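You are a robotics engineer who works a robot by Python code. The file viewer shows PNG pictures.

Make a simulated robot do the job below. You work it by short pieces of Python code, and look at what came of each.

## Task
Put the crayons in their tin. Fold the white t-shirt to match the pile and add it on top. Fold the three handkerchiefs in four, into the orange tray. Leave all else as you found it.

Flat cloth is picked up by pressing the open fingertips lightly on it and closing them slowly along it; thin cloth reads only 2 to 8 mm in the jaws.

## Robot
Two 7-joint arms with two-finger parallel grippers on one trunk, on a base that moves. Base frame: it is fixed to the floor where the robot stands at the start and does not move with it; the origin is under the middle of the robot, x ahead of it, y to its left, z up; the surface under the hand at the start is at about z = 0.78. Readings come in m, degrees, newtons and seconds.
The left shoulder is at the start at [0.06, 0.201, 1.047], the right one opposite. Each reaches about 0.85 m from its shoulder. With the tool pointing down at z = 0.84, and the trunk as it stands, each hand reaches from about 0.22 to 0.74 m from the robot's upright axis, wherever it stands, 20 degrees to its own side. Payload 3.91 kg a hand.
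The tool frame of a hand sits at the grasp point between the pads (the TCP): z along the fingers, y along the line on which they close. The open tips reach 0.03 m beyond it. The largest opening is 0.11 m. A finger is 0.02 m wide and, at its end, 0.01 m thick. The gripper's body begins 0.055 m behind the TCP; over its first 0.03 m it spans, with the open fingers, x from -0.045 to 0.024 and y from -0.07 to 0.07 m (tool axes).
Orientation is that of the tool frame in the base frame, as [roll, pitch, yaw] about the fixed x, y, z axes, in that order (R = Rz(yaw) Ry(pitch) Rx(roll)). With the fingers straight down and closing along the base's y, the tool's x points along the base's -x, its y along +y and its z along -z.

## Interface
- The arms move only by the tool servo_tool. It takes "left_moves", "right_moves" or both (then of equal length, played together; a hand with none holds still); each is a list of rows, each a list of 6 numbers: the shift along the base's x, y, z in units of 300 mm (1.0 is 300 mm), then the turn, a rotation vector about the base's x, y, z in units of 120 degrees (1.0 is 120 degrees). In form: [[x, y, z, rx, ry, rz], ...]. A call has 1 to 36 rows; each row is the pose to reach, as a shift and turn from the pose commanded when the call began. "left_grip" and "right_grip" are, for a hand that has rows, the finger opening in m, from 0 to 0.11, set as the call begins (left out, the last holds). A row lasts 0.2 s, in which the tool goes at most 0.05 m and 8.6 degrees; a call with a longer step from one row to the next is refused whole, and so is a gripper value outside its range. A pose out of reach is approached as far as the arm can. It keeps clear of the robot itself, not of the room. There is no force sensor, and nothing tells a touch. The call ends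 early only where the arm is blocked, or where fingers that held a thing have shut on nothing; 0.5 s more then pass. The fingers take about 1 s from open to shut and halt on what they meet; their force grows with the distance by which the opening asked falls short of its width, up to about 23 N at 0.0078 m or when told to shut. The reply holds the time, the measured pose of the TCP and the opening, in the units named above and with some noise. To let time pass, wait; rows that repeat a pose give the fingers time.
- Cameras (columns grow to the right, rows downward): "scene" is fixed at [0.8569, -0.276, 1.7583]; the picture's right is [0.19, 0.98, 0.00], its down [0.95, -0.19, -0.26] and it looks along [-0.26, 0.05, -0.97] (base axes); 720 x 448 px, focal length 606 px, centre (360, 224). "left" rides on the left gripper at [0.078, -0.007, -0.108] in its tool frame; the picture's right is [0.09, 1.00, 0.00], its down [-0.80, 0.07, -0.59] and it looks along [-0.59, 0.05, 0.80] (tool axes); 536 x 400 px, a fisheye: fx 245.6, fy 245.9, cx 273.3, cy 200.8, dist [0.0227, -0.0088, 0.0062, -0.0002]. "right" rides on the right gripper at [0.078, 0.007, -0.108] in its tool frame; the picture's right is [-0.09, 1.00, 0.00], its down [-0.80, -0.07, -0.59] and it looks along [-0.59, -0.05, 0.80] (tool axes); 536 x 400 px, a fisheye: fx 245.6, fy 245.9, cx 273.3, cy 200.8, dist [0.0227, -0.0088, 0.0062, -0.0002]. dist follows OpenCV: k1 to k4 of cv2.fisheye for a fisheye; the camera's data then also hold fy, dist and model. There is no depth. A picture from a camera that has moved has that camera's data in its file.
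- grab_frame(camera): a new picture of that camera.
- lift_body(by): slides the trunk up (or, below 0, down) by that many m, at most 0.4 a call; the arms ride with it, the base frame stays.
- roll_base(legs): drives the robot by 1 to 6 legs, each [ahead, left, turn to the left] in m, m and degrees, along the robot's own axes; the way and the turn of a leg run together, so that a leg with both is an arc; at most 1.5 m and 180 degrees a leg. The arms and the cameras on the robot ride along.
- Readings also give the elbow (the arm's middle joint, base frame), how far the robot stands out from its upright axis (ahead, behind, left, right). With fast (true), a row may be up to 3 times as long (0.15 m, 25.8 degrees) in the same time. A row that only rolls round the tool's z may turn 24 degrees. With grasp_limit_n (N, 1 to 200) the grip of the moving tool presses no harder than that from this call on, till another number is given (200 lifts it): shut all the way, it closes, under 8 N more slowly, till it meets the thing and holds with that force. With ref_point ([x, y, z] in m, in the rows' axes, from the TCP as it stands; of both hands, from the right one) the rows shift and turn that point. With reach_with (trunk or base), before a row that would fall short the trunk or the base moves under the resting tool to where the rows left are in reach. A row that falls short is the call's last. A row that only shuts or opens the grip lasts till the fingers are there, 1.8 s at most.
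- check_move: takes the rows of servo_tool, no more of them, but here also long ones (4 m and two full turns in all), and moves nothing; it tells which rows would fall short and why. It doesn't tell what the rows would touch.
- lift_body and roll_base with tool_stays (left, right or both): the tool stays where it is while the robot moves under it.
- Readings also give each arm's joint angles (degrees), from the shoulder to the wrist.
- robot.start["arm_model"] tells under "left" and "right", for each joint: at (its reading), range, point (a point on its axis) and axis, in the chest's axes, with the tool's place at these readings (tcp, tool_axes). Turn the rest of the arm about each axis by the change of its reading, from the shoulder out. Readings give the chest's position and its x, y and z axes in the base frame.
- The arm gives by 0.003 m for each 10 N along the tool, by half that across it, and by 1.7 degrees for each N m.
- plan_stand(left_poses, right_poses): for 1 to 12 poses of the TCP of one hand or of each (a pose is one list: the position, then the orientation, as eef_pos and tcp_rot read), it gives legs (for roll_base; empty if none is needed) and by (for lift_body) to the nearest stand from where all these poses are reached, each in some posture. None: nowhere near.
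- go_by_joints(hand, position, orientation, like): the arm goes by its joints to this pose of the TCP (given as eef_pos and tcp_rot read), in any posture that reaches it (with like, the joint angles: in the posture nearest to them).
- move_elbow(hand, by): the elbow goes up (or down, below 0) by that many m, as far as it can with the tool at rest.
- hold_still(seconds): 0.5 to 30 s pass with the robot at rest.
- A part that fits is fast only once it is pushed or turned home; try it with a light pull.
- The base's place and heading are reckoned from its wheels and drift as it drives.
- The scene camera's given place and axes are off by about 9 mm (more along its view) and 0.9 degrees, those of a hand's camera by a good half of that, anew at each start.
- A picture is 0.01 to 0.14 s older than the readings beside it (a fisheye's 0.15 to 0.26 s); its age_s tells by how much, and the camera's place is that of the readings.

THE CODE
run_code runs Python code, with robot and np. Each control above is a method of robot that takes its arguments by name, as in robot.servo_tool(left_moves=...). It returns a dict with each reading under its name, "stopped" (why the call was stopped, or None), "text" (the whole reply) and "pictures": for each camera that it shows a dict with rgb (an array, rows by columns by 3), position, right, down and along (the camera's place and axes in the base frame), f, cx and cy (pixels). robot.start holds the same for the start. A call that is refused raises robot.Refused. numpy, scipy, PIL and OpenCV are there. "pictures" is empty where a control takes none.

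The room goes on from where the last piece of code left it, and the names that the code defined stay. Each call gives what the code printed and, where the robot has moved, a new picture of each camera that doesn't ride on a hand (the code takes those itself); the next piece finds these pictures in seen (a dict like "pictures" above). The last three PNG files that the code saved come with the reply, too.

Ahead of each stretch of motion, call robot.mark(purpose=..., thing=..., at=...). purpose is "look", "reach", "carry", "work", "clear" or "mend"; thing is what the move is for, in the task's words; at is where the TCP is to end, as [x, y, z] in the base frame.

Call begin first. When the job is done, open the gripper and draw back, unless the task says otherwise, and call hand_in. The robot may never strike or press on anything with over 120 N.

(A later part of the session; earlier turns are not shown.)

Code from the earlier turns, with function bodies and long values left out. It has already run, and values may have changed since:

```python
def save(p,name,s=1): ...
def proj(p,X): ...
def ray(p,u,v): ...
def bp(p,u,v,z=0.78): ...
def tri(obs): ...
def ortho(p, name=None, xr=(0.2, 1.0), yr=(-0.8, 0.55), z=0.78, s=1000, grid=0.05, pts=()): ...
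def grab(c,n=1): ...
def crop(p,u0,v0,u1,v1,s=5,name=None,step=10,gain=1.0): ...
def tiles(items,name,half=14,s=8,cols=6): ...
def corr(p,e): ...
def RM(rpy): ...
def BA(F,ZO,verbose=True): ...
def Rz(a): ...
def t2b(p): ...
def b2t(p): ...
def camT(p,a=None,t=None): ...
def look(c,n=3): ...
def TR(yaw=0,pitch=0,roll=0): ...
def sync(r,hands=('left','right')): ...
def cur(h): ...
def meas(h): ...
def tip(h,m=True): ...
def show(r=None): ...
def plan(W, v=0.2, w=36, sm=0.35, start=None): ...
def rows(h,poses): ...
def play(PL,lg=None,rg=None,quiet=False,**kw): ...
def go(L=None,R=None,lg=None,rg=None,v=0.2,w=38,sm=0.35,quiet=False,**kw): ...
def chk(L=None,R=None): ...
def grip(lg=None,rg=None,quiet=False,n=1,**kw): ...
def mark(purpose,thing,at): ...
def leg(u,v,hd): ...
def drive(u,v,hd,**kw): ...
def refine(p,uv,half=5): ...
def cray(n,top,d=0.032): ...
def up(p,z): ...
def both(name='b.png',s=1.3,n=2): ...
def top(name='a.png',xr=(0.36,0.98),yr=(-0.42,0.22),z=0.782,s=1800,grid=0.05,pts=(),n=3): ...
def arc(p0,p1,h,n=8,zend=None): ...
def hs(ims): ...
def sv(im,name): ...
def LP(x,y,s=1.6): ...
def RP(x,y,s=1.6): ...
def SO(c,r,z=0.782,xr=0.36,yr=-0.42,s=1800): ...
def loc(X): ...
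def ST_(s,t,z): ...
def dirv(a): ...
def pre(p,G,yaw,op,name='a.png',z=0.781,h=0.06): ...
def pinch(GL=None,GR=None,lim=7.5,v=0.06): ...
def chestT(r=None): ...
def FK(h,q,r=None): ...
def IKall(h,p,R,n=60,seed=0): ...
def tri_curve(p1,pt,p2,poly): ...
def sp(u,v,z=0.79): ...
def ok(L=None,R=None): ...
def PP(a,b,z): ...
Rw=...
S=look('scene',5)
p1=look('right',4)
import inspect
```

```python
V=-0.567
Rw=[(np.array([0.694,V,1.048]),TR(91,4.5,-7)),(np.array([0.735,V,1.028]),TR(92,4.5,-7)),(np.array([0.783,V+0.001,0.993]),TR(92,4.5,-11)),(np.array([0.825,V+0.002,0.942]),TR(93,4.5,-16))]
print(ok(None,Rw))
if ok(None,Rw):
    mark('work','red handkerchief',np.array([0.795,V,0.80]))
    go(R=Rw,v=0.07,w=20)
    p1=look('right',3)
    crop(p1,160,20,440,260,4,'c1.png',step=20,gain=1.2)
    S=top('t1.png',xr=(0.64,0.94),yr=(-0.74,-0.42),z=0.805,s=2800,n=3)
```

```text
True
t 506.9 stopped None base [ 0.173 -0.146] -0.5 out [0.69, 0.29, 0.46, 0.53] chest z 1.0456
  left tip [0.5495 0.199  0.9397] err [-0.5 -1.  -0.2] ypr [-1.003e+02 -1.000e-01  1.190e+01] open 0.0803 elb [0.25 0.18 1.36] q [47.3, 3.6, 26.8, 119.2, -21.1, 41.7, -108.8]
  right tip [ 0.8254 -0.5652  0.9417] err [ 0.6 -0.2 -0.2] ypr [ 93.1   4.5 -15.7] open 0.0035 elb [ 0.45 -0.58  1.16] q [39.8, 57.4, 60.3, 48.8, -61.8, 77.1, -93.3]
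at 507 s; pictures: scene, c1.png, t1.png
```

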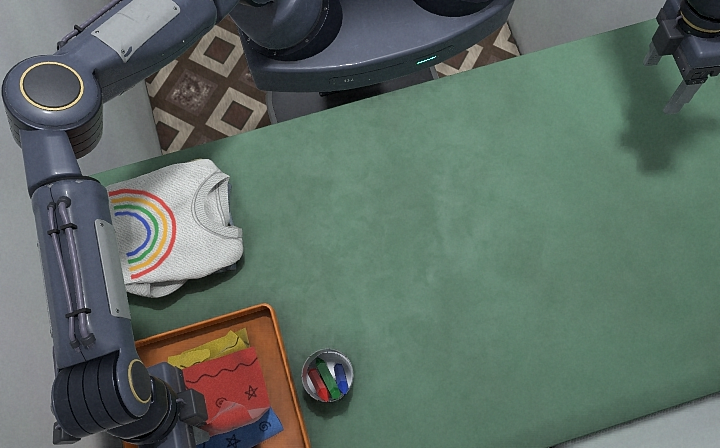

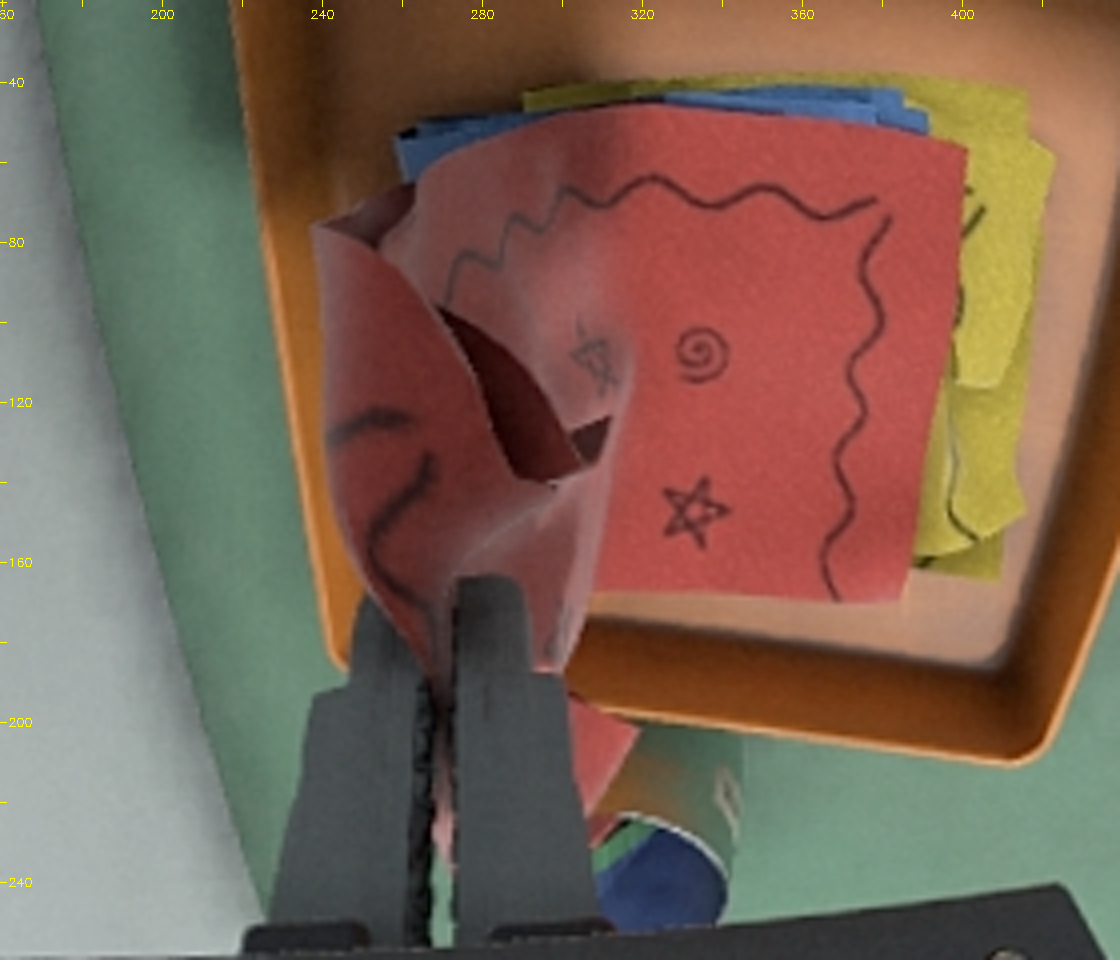

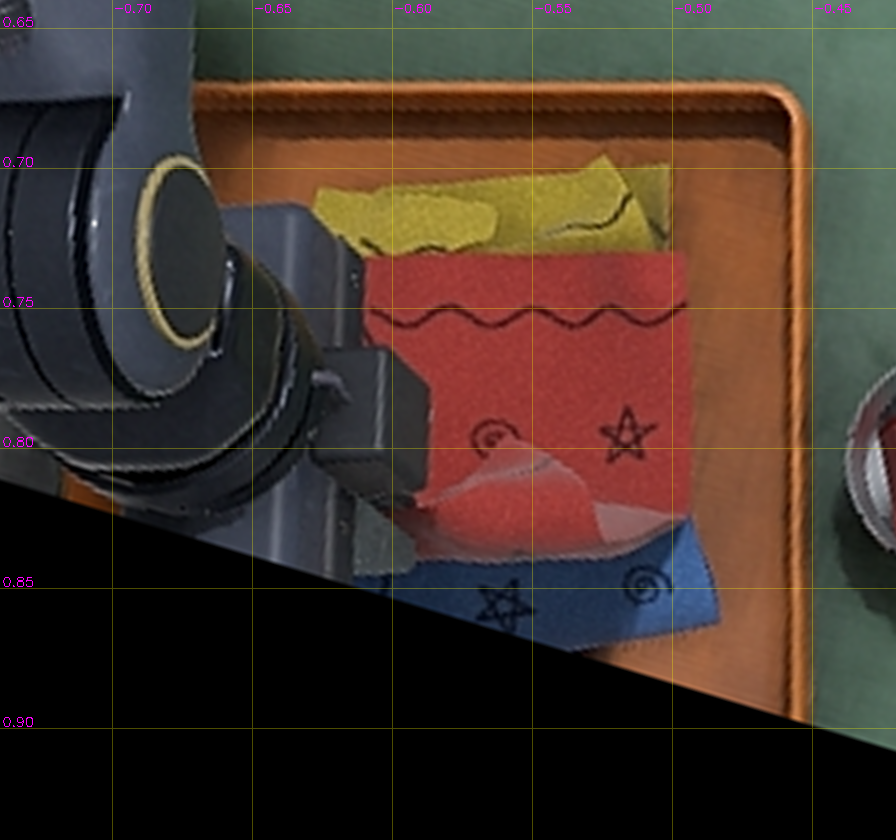

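```python
V=-0.564
Rw=[(np.array([0.851,V,0.897]),TR(92,4.5,-16)),(np.array([0.841,V,0.866]),TR(91,4.5,-11)),(np.array([0.813,V,0.848]),TR(90,4.5,-5)),(np.array([0.778,V,0.833]),TR(90,4.5,0))]
print(ok(None,Rw))
if ok(None,Rw):
    go(R=Rw,v=0.07,w=20)
    p1=look('right',3)
    crop(p1,130,0,420,260,4,'c1.png',step=20,gain=1.2)
    S=top('t1.png',xr=(0.64,0.94),yr=(-0.74,-0.42),z=0.81,s=2800,n=3)
```

```text
True
t 509.8 stopped None base [ 0.173 -0.146] -0.5 out [0.66, 0.29, 0.46, 0.53] chest z 1.0447
  left tip [0.5495 0.199  0.9396] err [-0.5 -1.  -0.3] ypr [-1.003e+02 -1.000e-01  1.190e+01] open 0.0803 elb [0.25 0.18 1.36] q [47.3, 3.5, 26.8, 119.1, -20.9, 41.9, -108.9]
  right tip [ 0.7779 -0.5648  0.8324] err [-0.1 -0.8 -0.6] ypr [90.   4.5  0.1] open 0.0035 elb [ 0.47 -0.58  1.11] q [39.6, 65.4, 53.6, 48.5, -63.2, 82.3, -90.6]
at 510 s; pictures: scene, c1.png, t1.png
```

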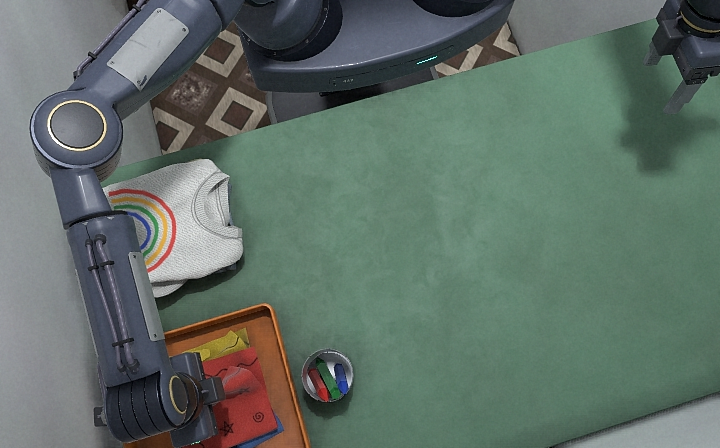

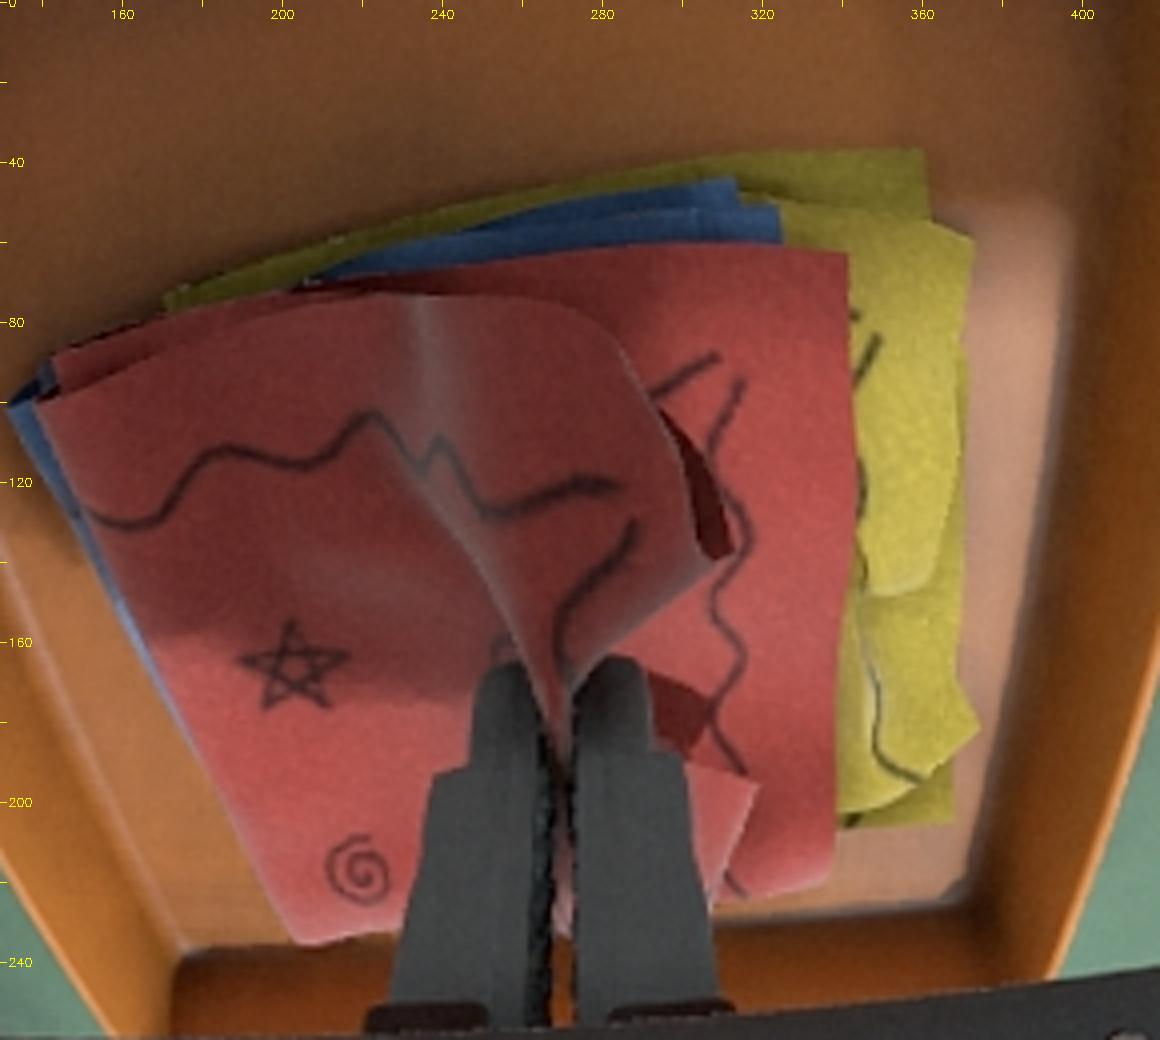

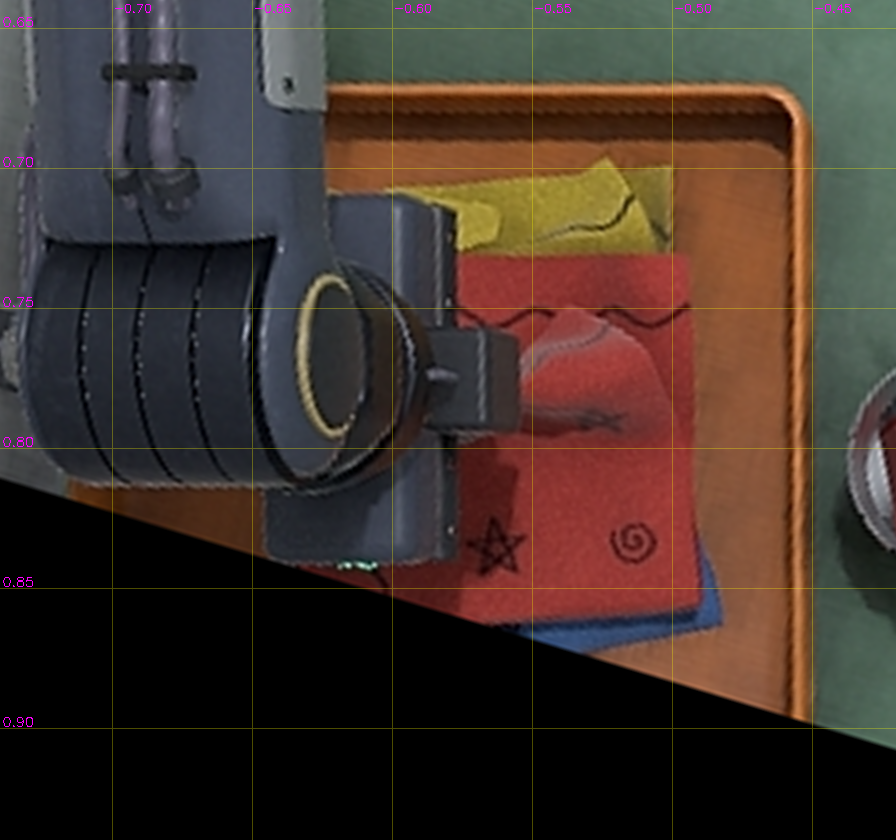

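```python
mark('clear','red handkerchief',np.array([0.778,V,0.88]))
grip(rg=0.07)
p1=look('right',3)
crop(p1,130,0,420,260,4,'c1.png',step=20,gain=1.2)
S=top('t1.png',xr=(0.64,0.94),yr=(-0.74,-0.42),z=0.81,s=2800,n=3)
```

```text
t 511.4 stopped None base [ 0.173 -0.146] -0.5 out [0.66, 0.29, 0.46, 0.53] chest z 1.0447
  left tip [0.5495 0.199  0.9397] err [-0.5 -1.  -0.2] ypr [-1.003e+02 -1.000e-01  1.190e+01] open 0.0803 elb [0.25 0.18 1.36] q [47.3, 3.5, 26.8, 119.1, -20.9, 41.9, -108.9]
  right tip [ 0.7782 -0.5648  0.8329] err [ 0.3 -0.8 -0.1] ypr [90.   4.6  0.2] open 0.0702 elb [ 0.47 -0.58  1.11] q [39.4, 65.5, 53.6, 48.1, -63.2, 82.6, -90.8]
at 511 s; pictures: scene, c1.png, t1.png
```

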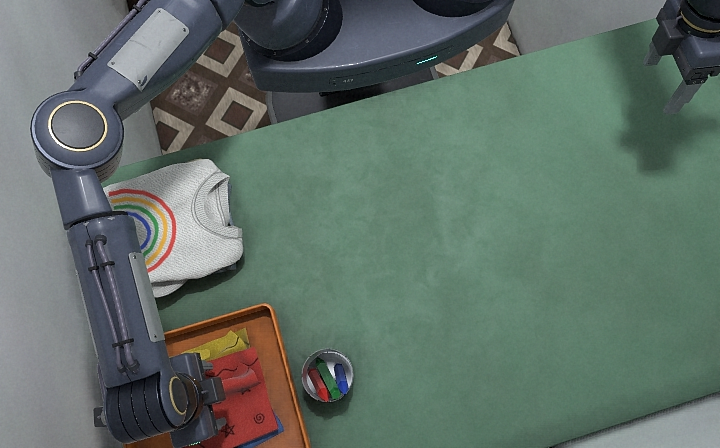

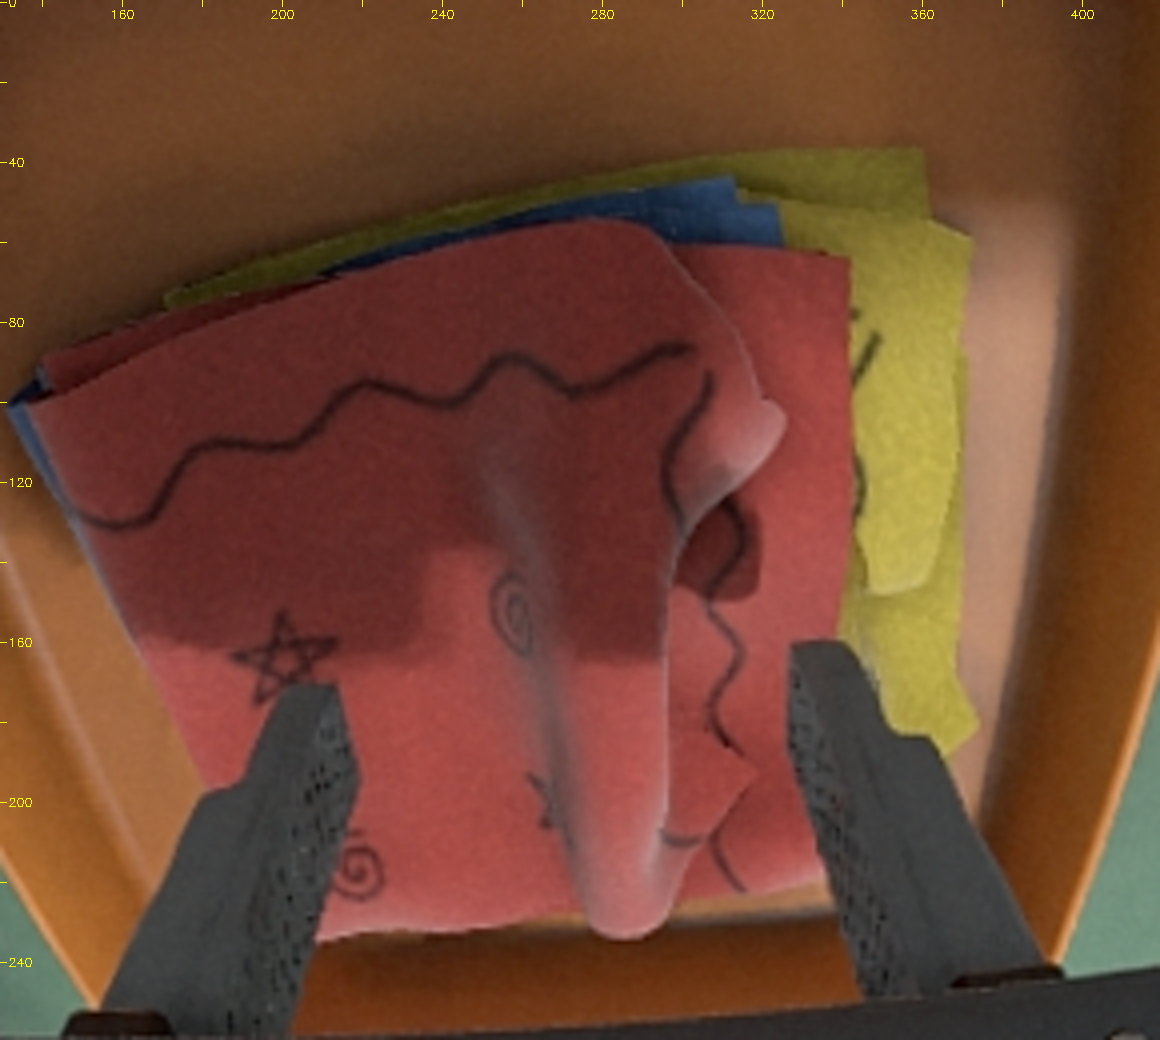

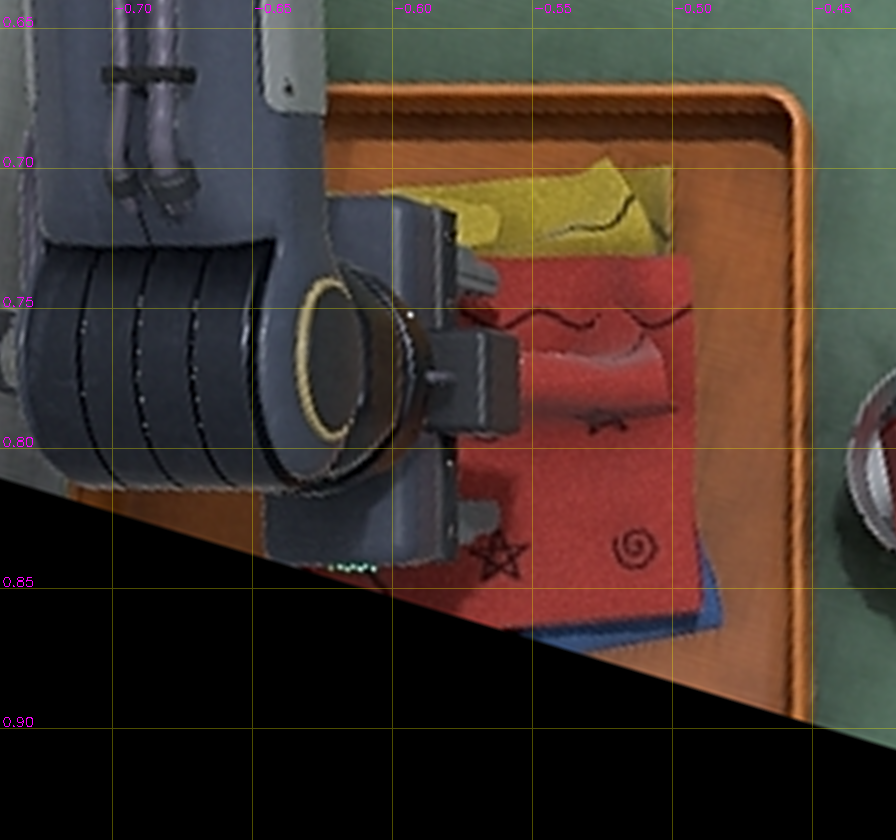

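```python
S=look('scene',6);p1=look('right',5)
crop(S,205,335,285,425,11,'c0.png',step=10,gain=1.3)
crop(p1,240,40,360,245,5,'c1.png',step=10,gain=1.5)
ortho(p1,'t1.png',xr=(0.70,0.84),yr=(-0.65,-0.48),z=0.805,s=5500,grid=0.01)
```

```text
at 511 s; pictures: c0.png, c1.png, t1.png
```

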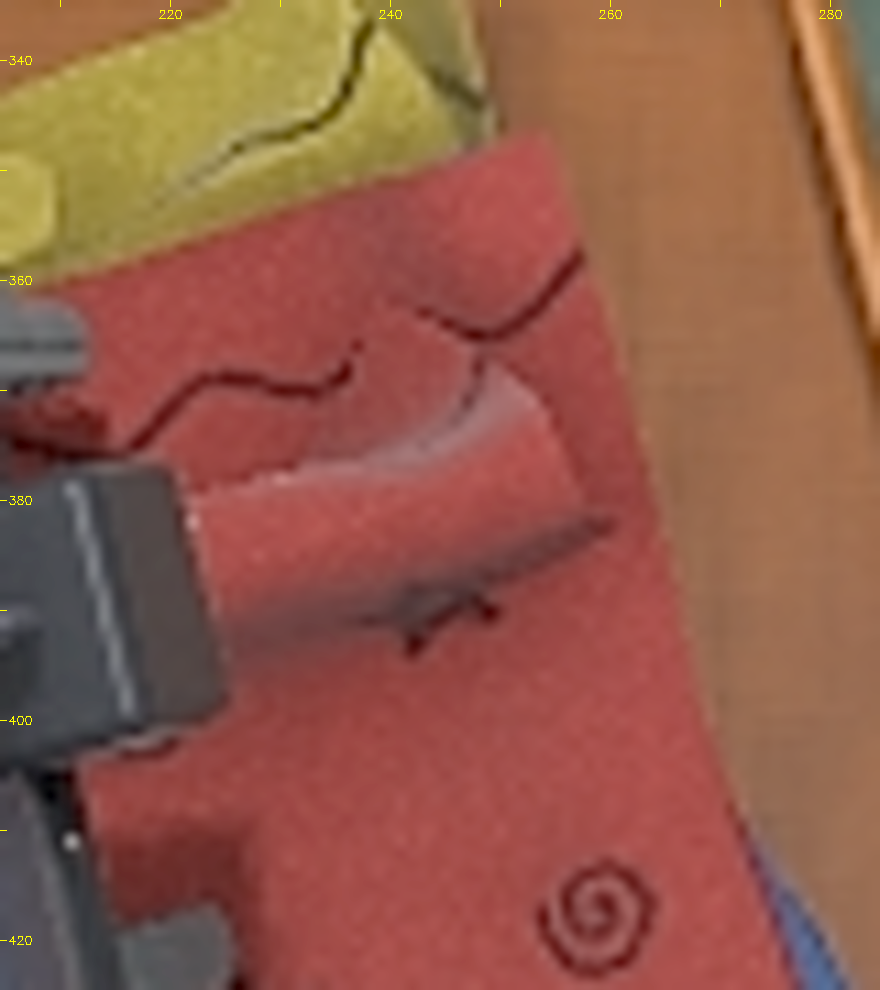

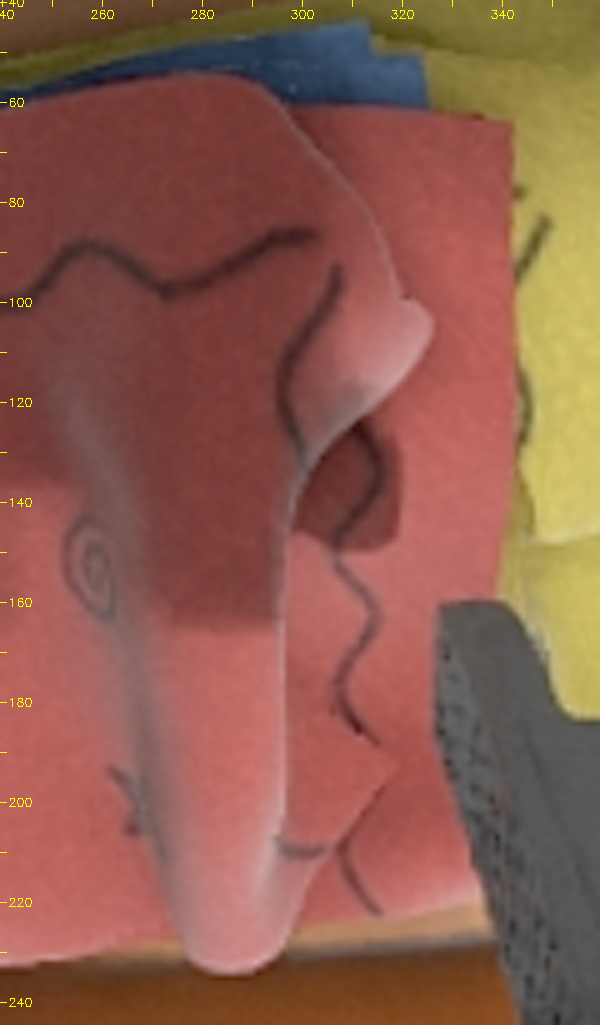

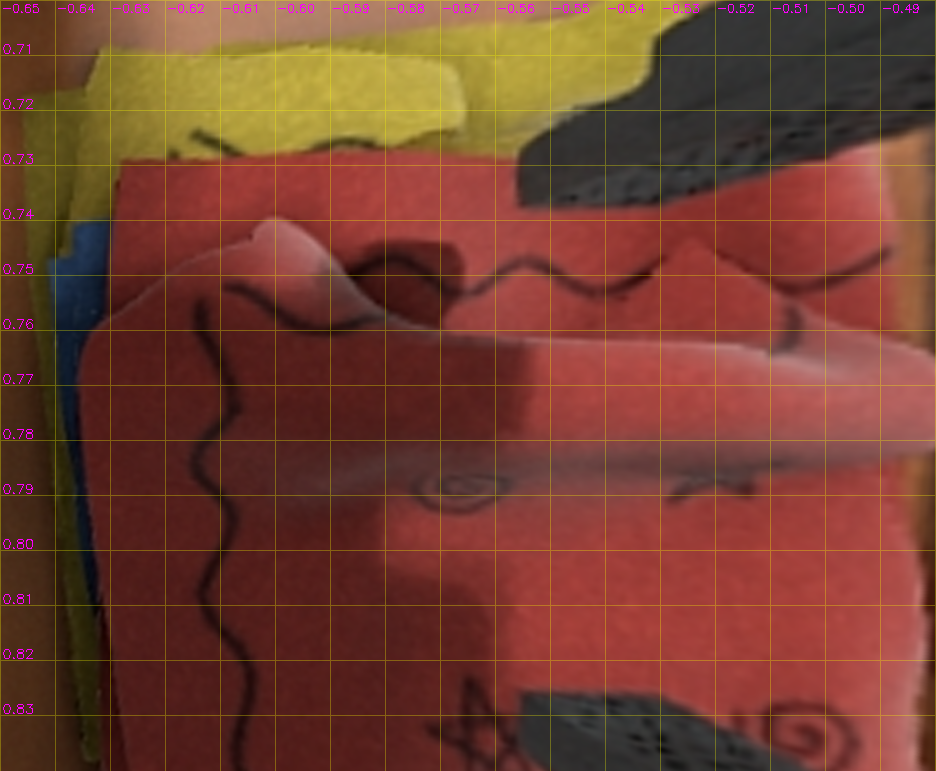

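```python
print(tri([(S,239,362),(p1,318.5,193)]))
Y=68;yd=np.array([np.cos(np.radians(Y+90)),np.sin(np.radians(Y+90)),0])
Gc=np.array([0.7800,-0.532,0.7915])
Rw=[(np.array([0.780,-0.536,0.838]),TR(Y+2,0.5,0)),(up(Gc,0.822),TR(Y,0,0))]
if ok(None,Rw+[(Gc,TR(Y))]):
    mark('work','red handkerchief',Gc)
    go(R=Rw,rg=0.04,v=0.06,w=25,grasp_limit_n=200)
    p2=look('right',3)
    crop(p2,170,40,380,260,4,'c1.png',step=20,gain=1.4)
    pre(p2,Gc,Y,0.04,'a.png',z=0.803,h=0.05)
```

```text
(array([ 0.74532184, -0.52320031,  0.8039997 ]), [np.float64(0.0017550324631066452), np.float64(0.0017550324631066222)])
t 513.4 stopped None base [ 0.173 -0.146] -0.5 out [0.67, 0.29, 0.46, 0.5] chest z 1.0458
  left tip [0.5495 0.1991 0.9396] err [-0.5 -0.9 -0.3] ypr [-1.003e+02 -1.000e-01  1.190e+01] open 0.0803 elb [0.25 0.18 1.36] q [47.3, 3.6, 26.8, 119.2, -21.1, 41.7, -108.8]
  right tip [ 0.7801 -0.5319  0.8216] err [ 0.1 -0.  -0.4] ypr [68.   0.2  0.2] open 0.0403 elb [ 0.48 -0.57  1.12] q [36.7, 64.6, 49.9, 55.0, -65.5, 78.7, -60.7]
at 513 s; pictures: scene, c1.png, a.png
```

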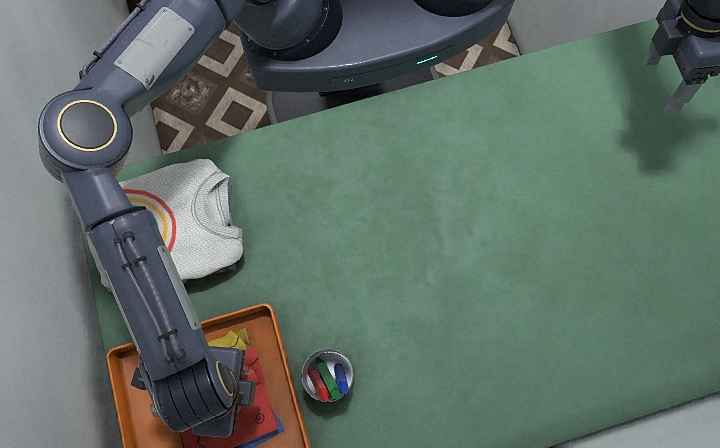

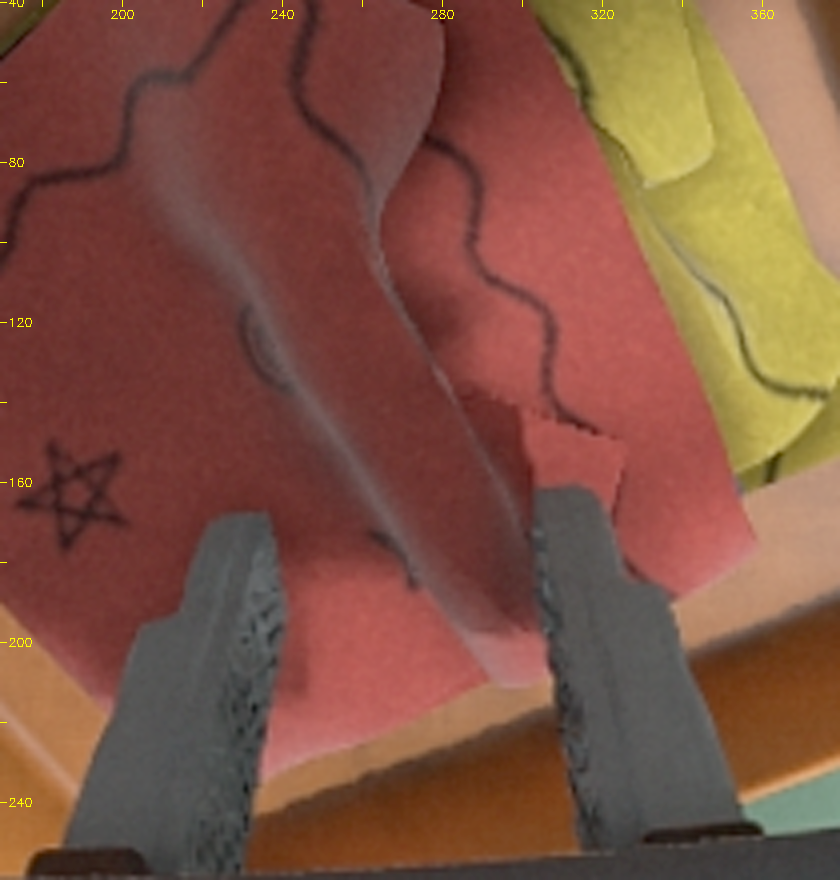

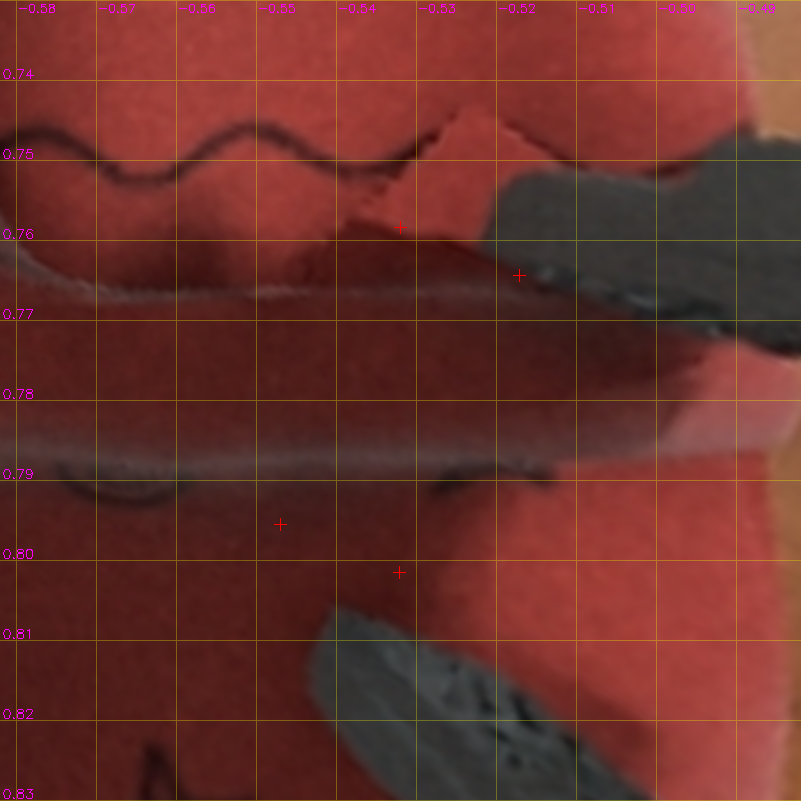

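```python
go(R=[(Gc,TR(Y))],v=0.04,w=20)
p2=look('right',3)
crop(p2,170,40,380,260,4,'c1.png',step=20,gain=1.4)
```

```text
t 514.9 stopped None base [ 0.173 -0.146] -0.5 out [0.67, 0.29, 0.46, 0.5] chest z 1.0453
  left tip [0.5493 0.1992 0.9396] err [-0.7 -0.8 -0.3] ypr [-1.003e+02 -1.000e-01  1.190e+01] open 0.0803 elb [0.25 0.18 1.36] q [47.3, 3.6, 26.8, 119.1, -21.0, 41.8, -108.8]
  right tip [ 0.7798 -0.532   0.7935] err [-0.2 -0.2  2. ] ypr [68.   0.2  0.2] open 0.0403 elb [ 0.48 -0.57  1.1 ] q [37.5, 67.3, 49.7, 55.0, -67.3, 76.5, -60.4]
at 515 s; pictures: scene, c1.png
```

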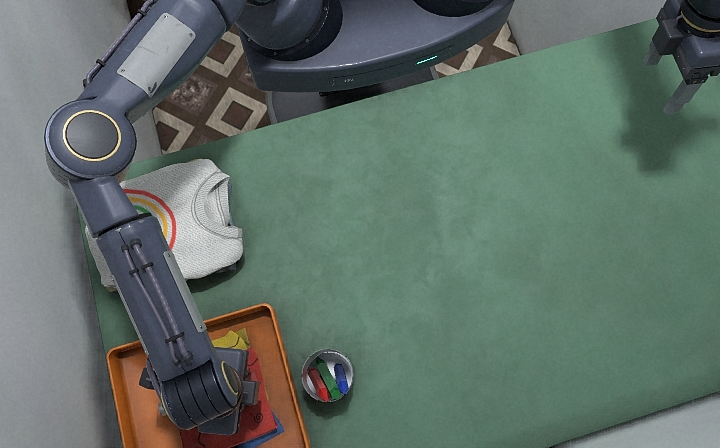

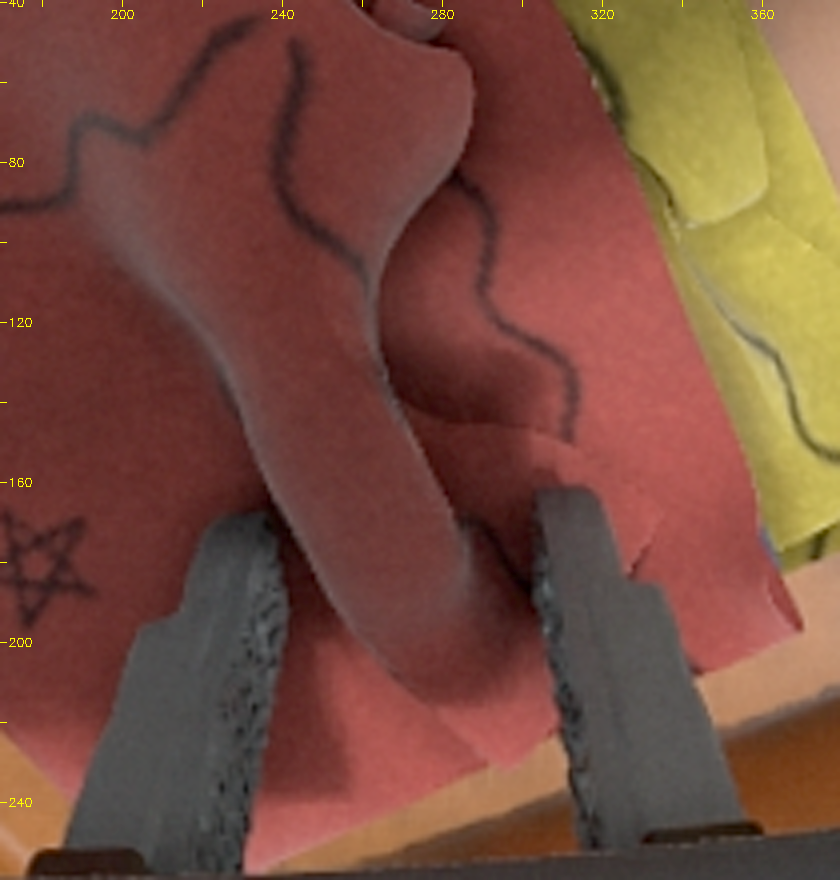

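```python
for op in (0.049,0.058,0.067):
    go(R=[(up(Gc+yd*(op-0.04)/2,0.7925),None)],rg=op,v=0.025,w=20,quiet=(op<0.06))
p2=look('right',3)
crop(p2,150,10,400,260,4,'c1.png',step=20,gain=1.4)
```

```text
t 517.5 stopped None base [ 0.173 -0.146] -0.5 out [0.66, 0.29, 0.46, 0.51] chest z 1.0452
  left tip [0.5494 0.1991 0.9396] err [-0.6 -0.9 -0.3] ypr [-1.003e+02 -1.000e-01  1.190e+01] open 0.0803 elb [0.25 0.18 1.36] q [47.3, 3.6, 26.8, 119.1, -21.0, 41.8, -108.8]
  right tip [ 0.768  -0.527   0.7929] err [ 0.7 -0.1  0.4] ypr [68.  -0.   0.3] open 0.0667 elb [ 0.47 -0.58  1.11] q [38.8, 65.7, 49.4, 59.6, -67.2, 75.2, -58.0]
at 518 s; pictures: scene, c1.png
```

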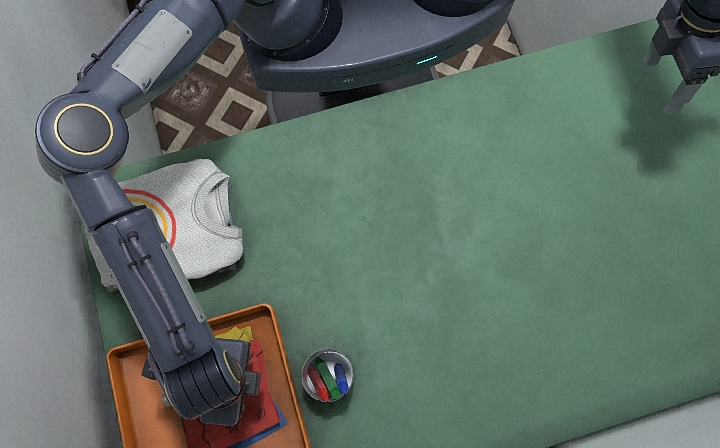

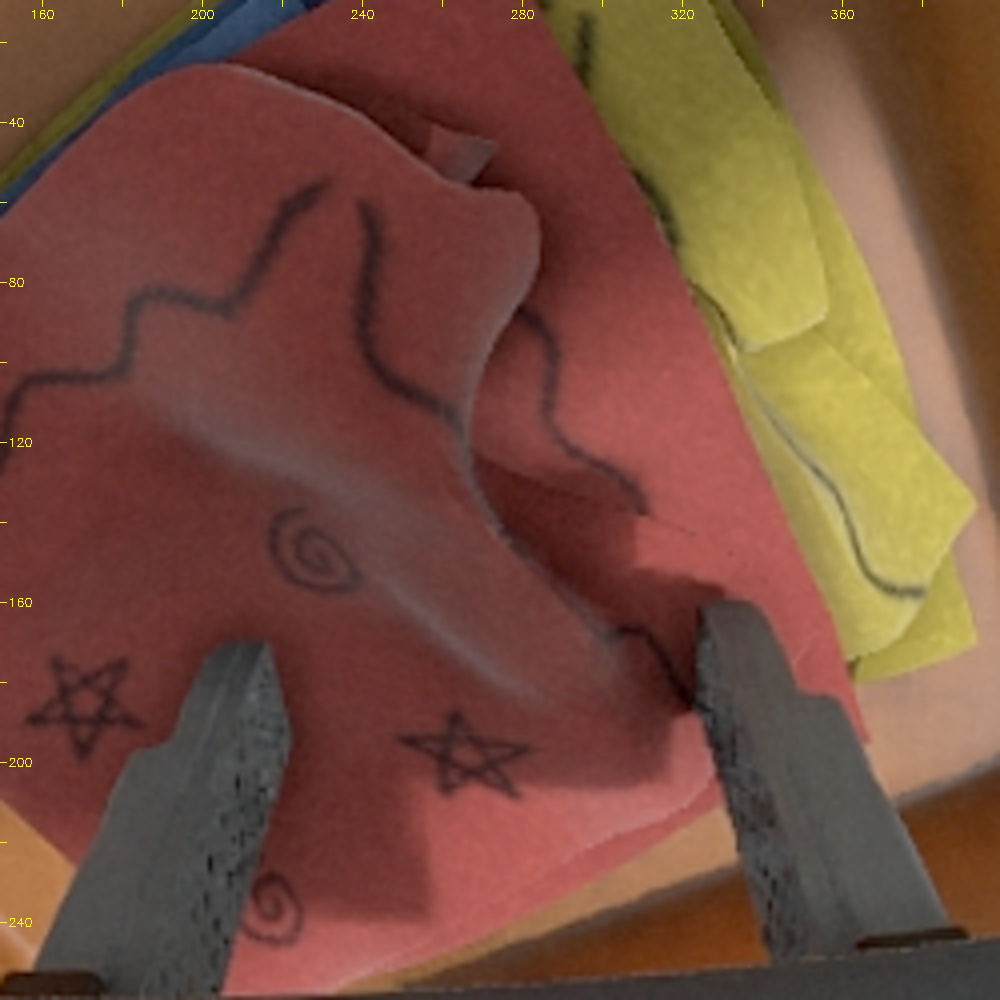

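```python
ortho(p2,'t1.png',xr=(0.68,0.88),yr=(-0.66,-0.46),z=0.80,s=4800,grid=0.01)
S=top('t2.png',xr=(0.64,0.94),yr=(-0.74,-0.42),z=0.80,s=2800,n=3)
```

```text
at 518 s; pictures: t1.png, t2.png
```

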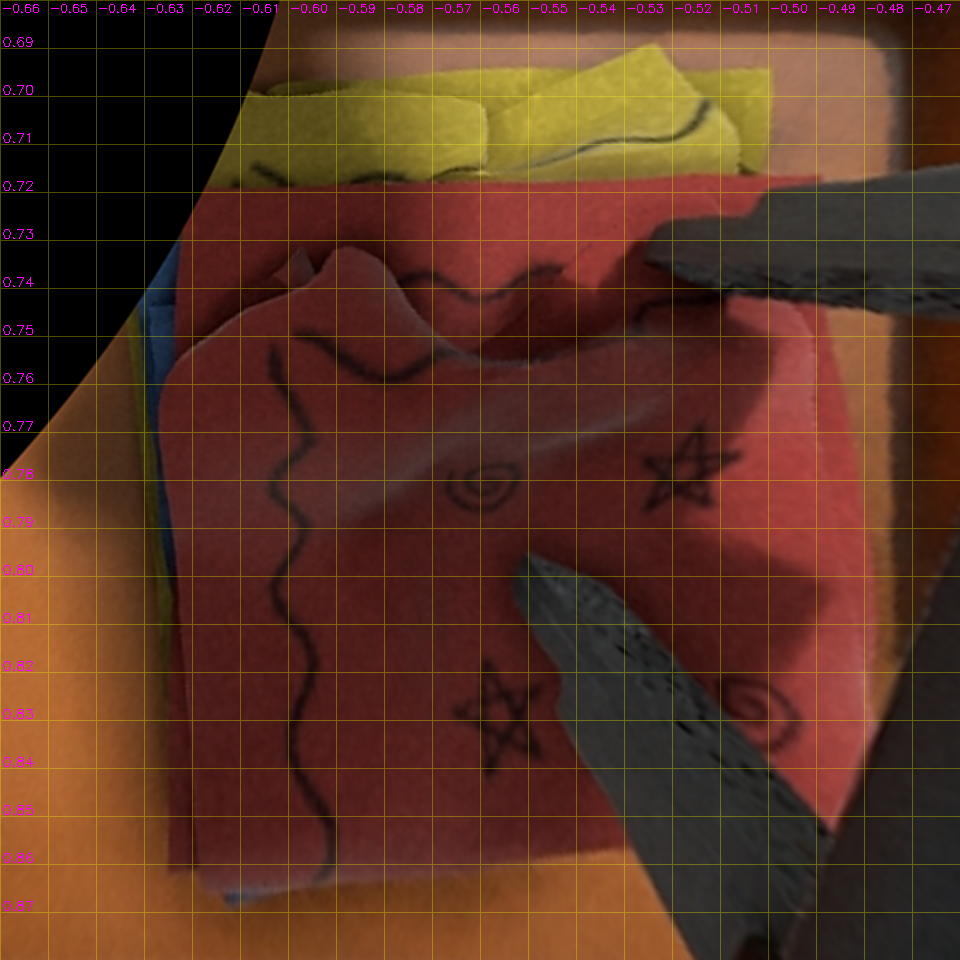

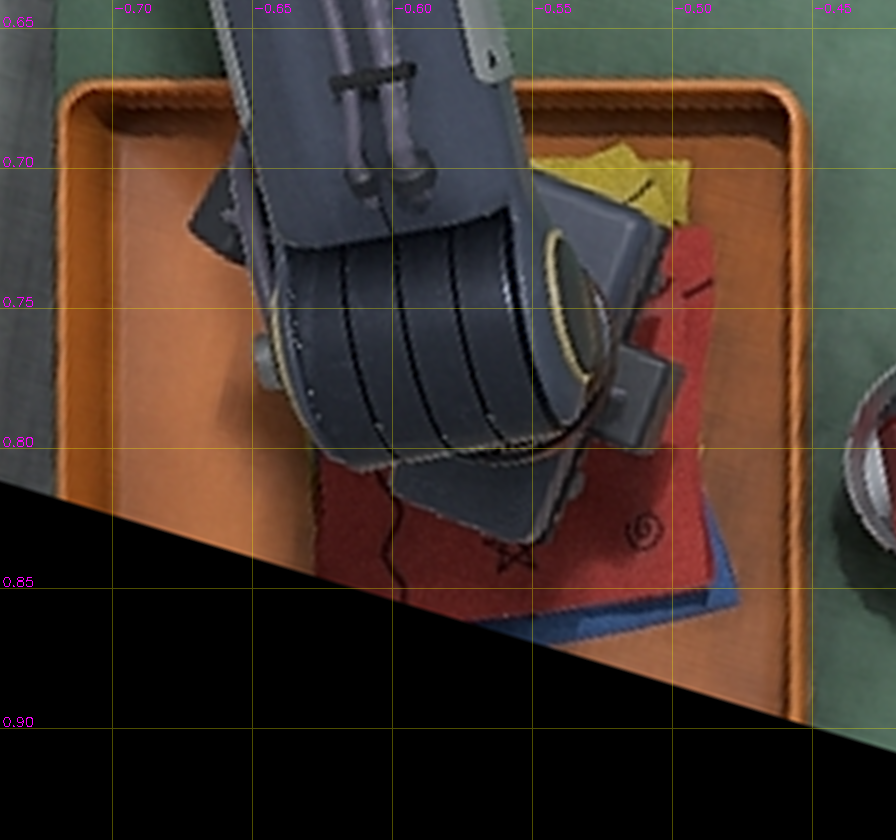

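```python
c0=tip('right')
go(R=[(np.array([0.768,-0.527,0.818]),None),(np.array([0.767,-0.548,0.832]),TR(88))],v=0.06,w=25)
p2=look('right',4)
crop(p2,150,10,400,260,4,'c1.png',step=20,gain=1.4)
ortho(p2,'t1.png',xr=(0.68,0.88),yr=(-0.66,-0.46),z=0.803,s=4800,grid=0.01)
```

```text
t 519.4 stopped None base [ 0.173 -0.146] -0.5 out [0.65, 0.29, 0.46, 0.51] chest z 1.0446
  left tip [0.5495 0.199  0.9397] err [-0.5 -1.  -0.2] ypr [-1.003e+02 -1.000e-01  1.190e+01] open 0.0803 elb [0.25 0.18 1.36] q [47.3, 3.5, 26.8, 119.1, -20.9, 41.9, -108.9]
  right tip [ 0.7672 -0.5483  0.8316] err [ 0.3 -0.4 -0.4] ypr [87.8  0.1  0.3] open 0.067 elb [ 0.46 -0.58  1.12] q [39.9, 63.0, 52.9, 57.3, -66.8, 80.1, -81.1]
at 519 s; pictures: scene, c1.png, t1.png
```

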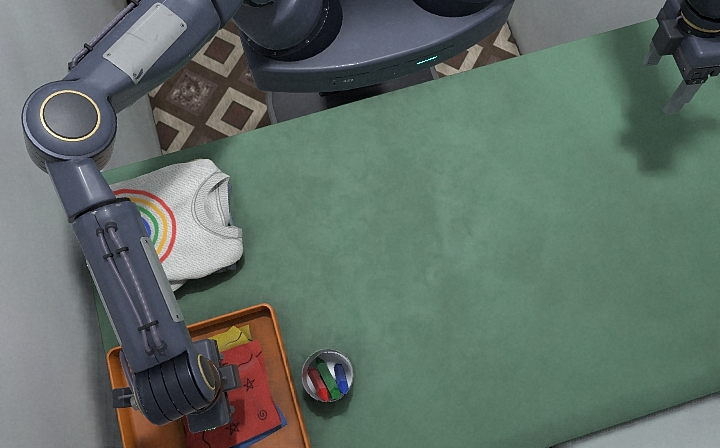

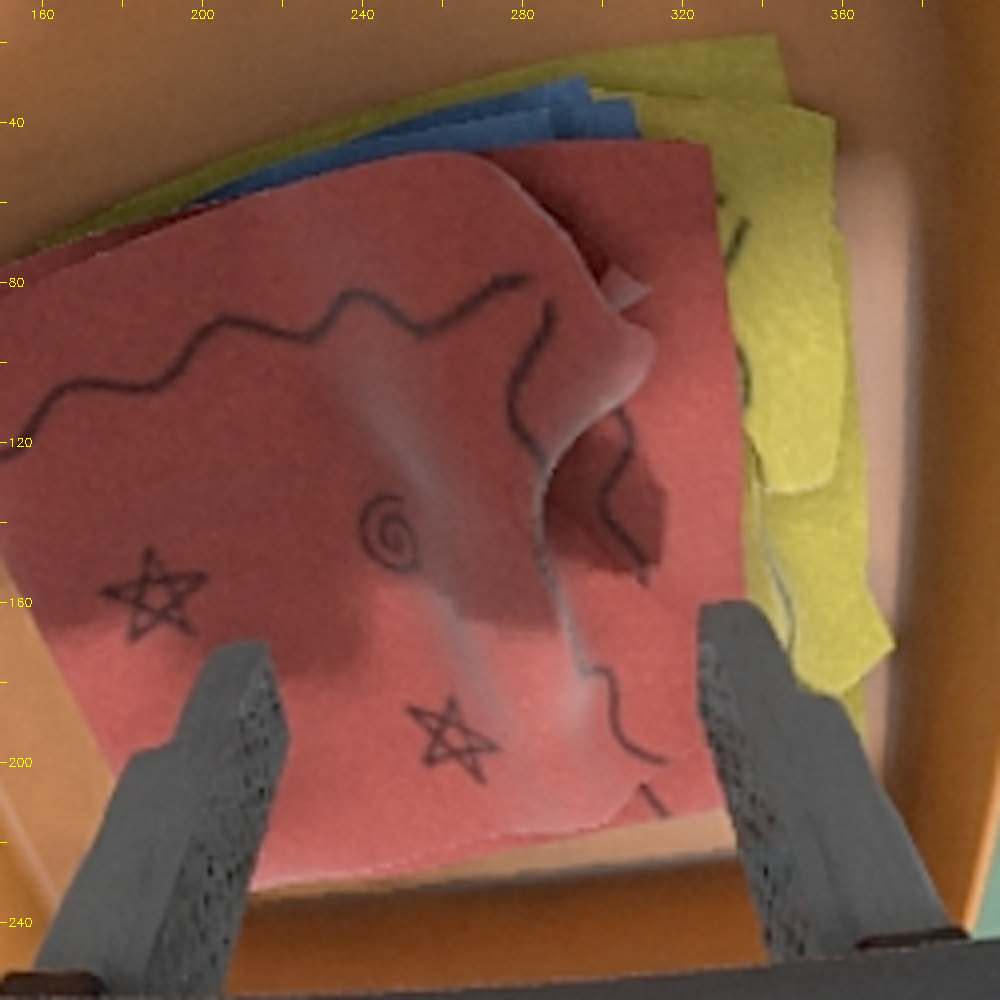

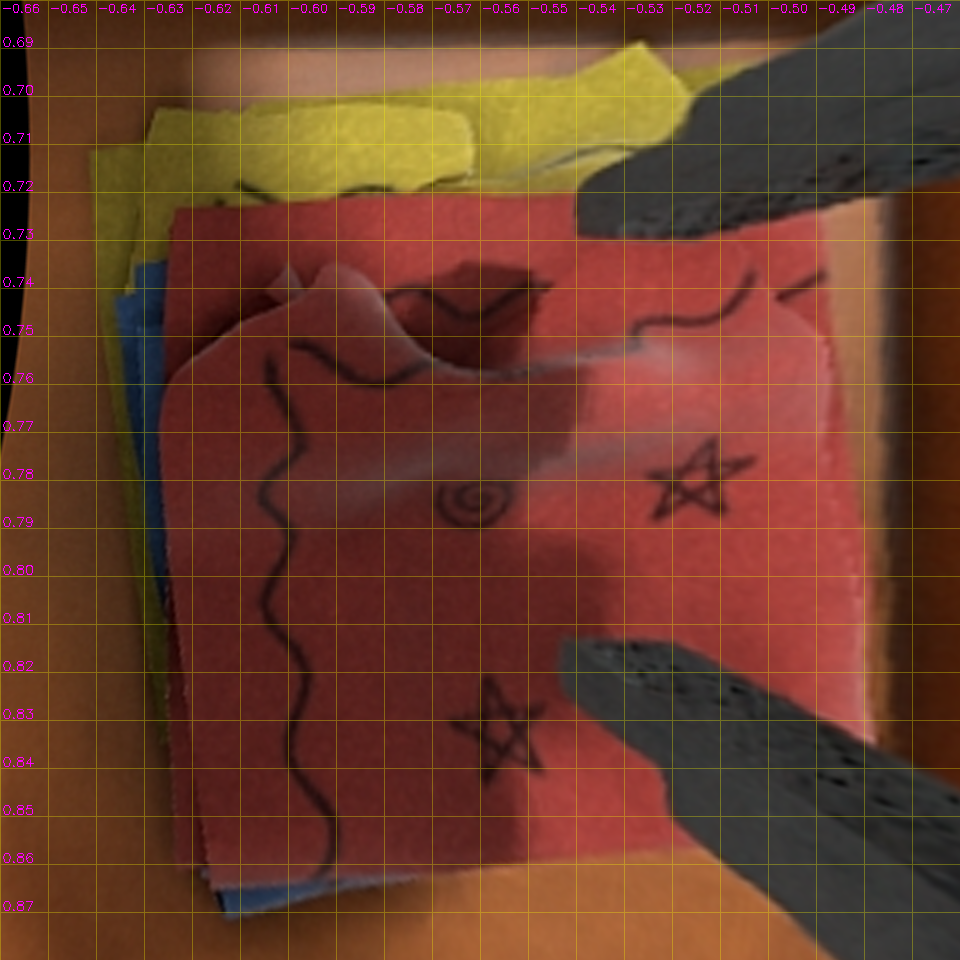

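```python
Y=92;yd=np.array([np.cos(np.radians(Y+90)),np.sin(np.radians(Y+90)),0])
op0=0.048
Gc=np.array([0.7525,-0.547,0.7922])-yd*op0/2
print(Gc)
mark('work','red handkerchief',Gc)
go(R=[(up(Gc,0.826),TR(Y,0,0.3))],rg=op0,v=0.03,w=20,quiet=True)
go(R=[(Gc,None)],v=0.04,w=20)
p2=look('right',3)
crop(p2,150,10,400,260,4,'c1.png',step=20,gain=1.4)
```

```text
[ 0.77648538 -0.54616241  0.7922    ]
t 522.2 stopped None base [ 0.173 -0.146] -0.5 out [0.66, 0.29, 0.46, 0.51] chest z 1.0446
  left tip [0.5494 0.1991 0.9396] err [-0.6 -0.9 -0.3] ypr [-1.003e+02 -1.000e-01  1.190e+01] open 0.0803 elb [0.25 0.18 1.36] q [47.3, 3.5, 26.8, 119.1, -20.9, 41.9, -108.9]
  right tip [ 0.7766 -0.5463  0.7924] err [ 0.1 -0.2  0.2] ypr [91.8  0.2  0.4] open 0.0481 elb [ 0.47 -0.58  1.1 ] q [38.7, 67.6, 50.7, 54.0, -68.0, 77.3, -85.9]
at 522 s; pictures: scene, c1.png
```

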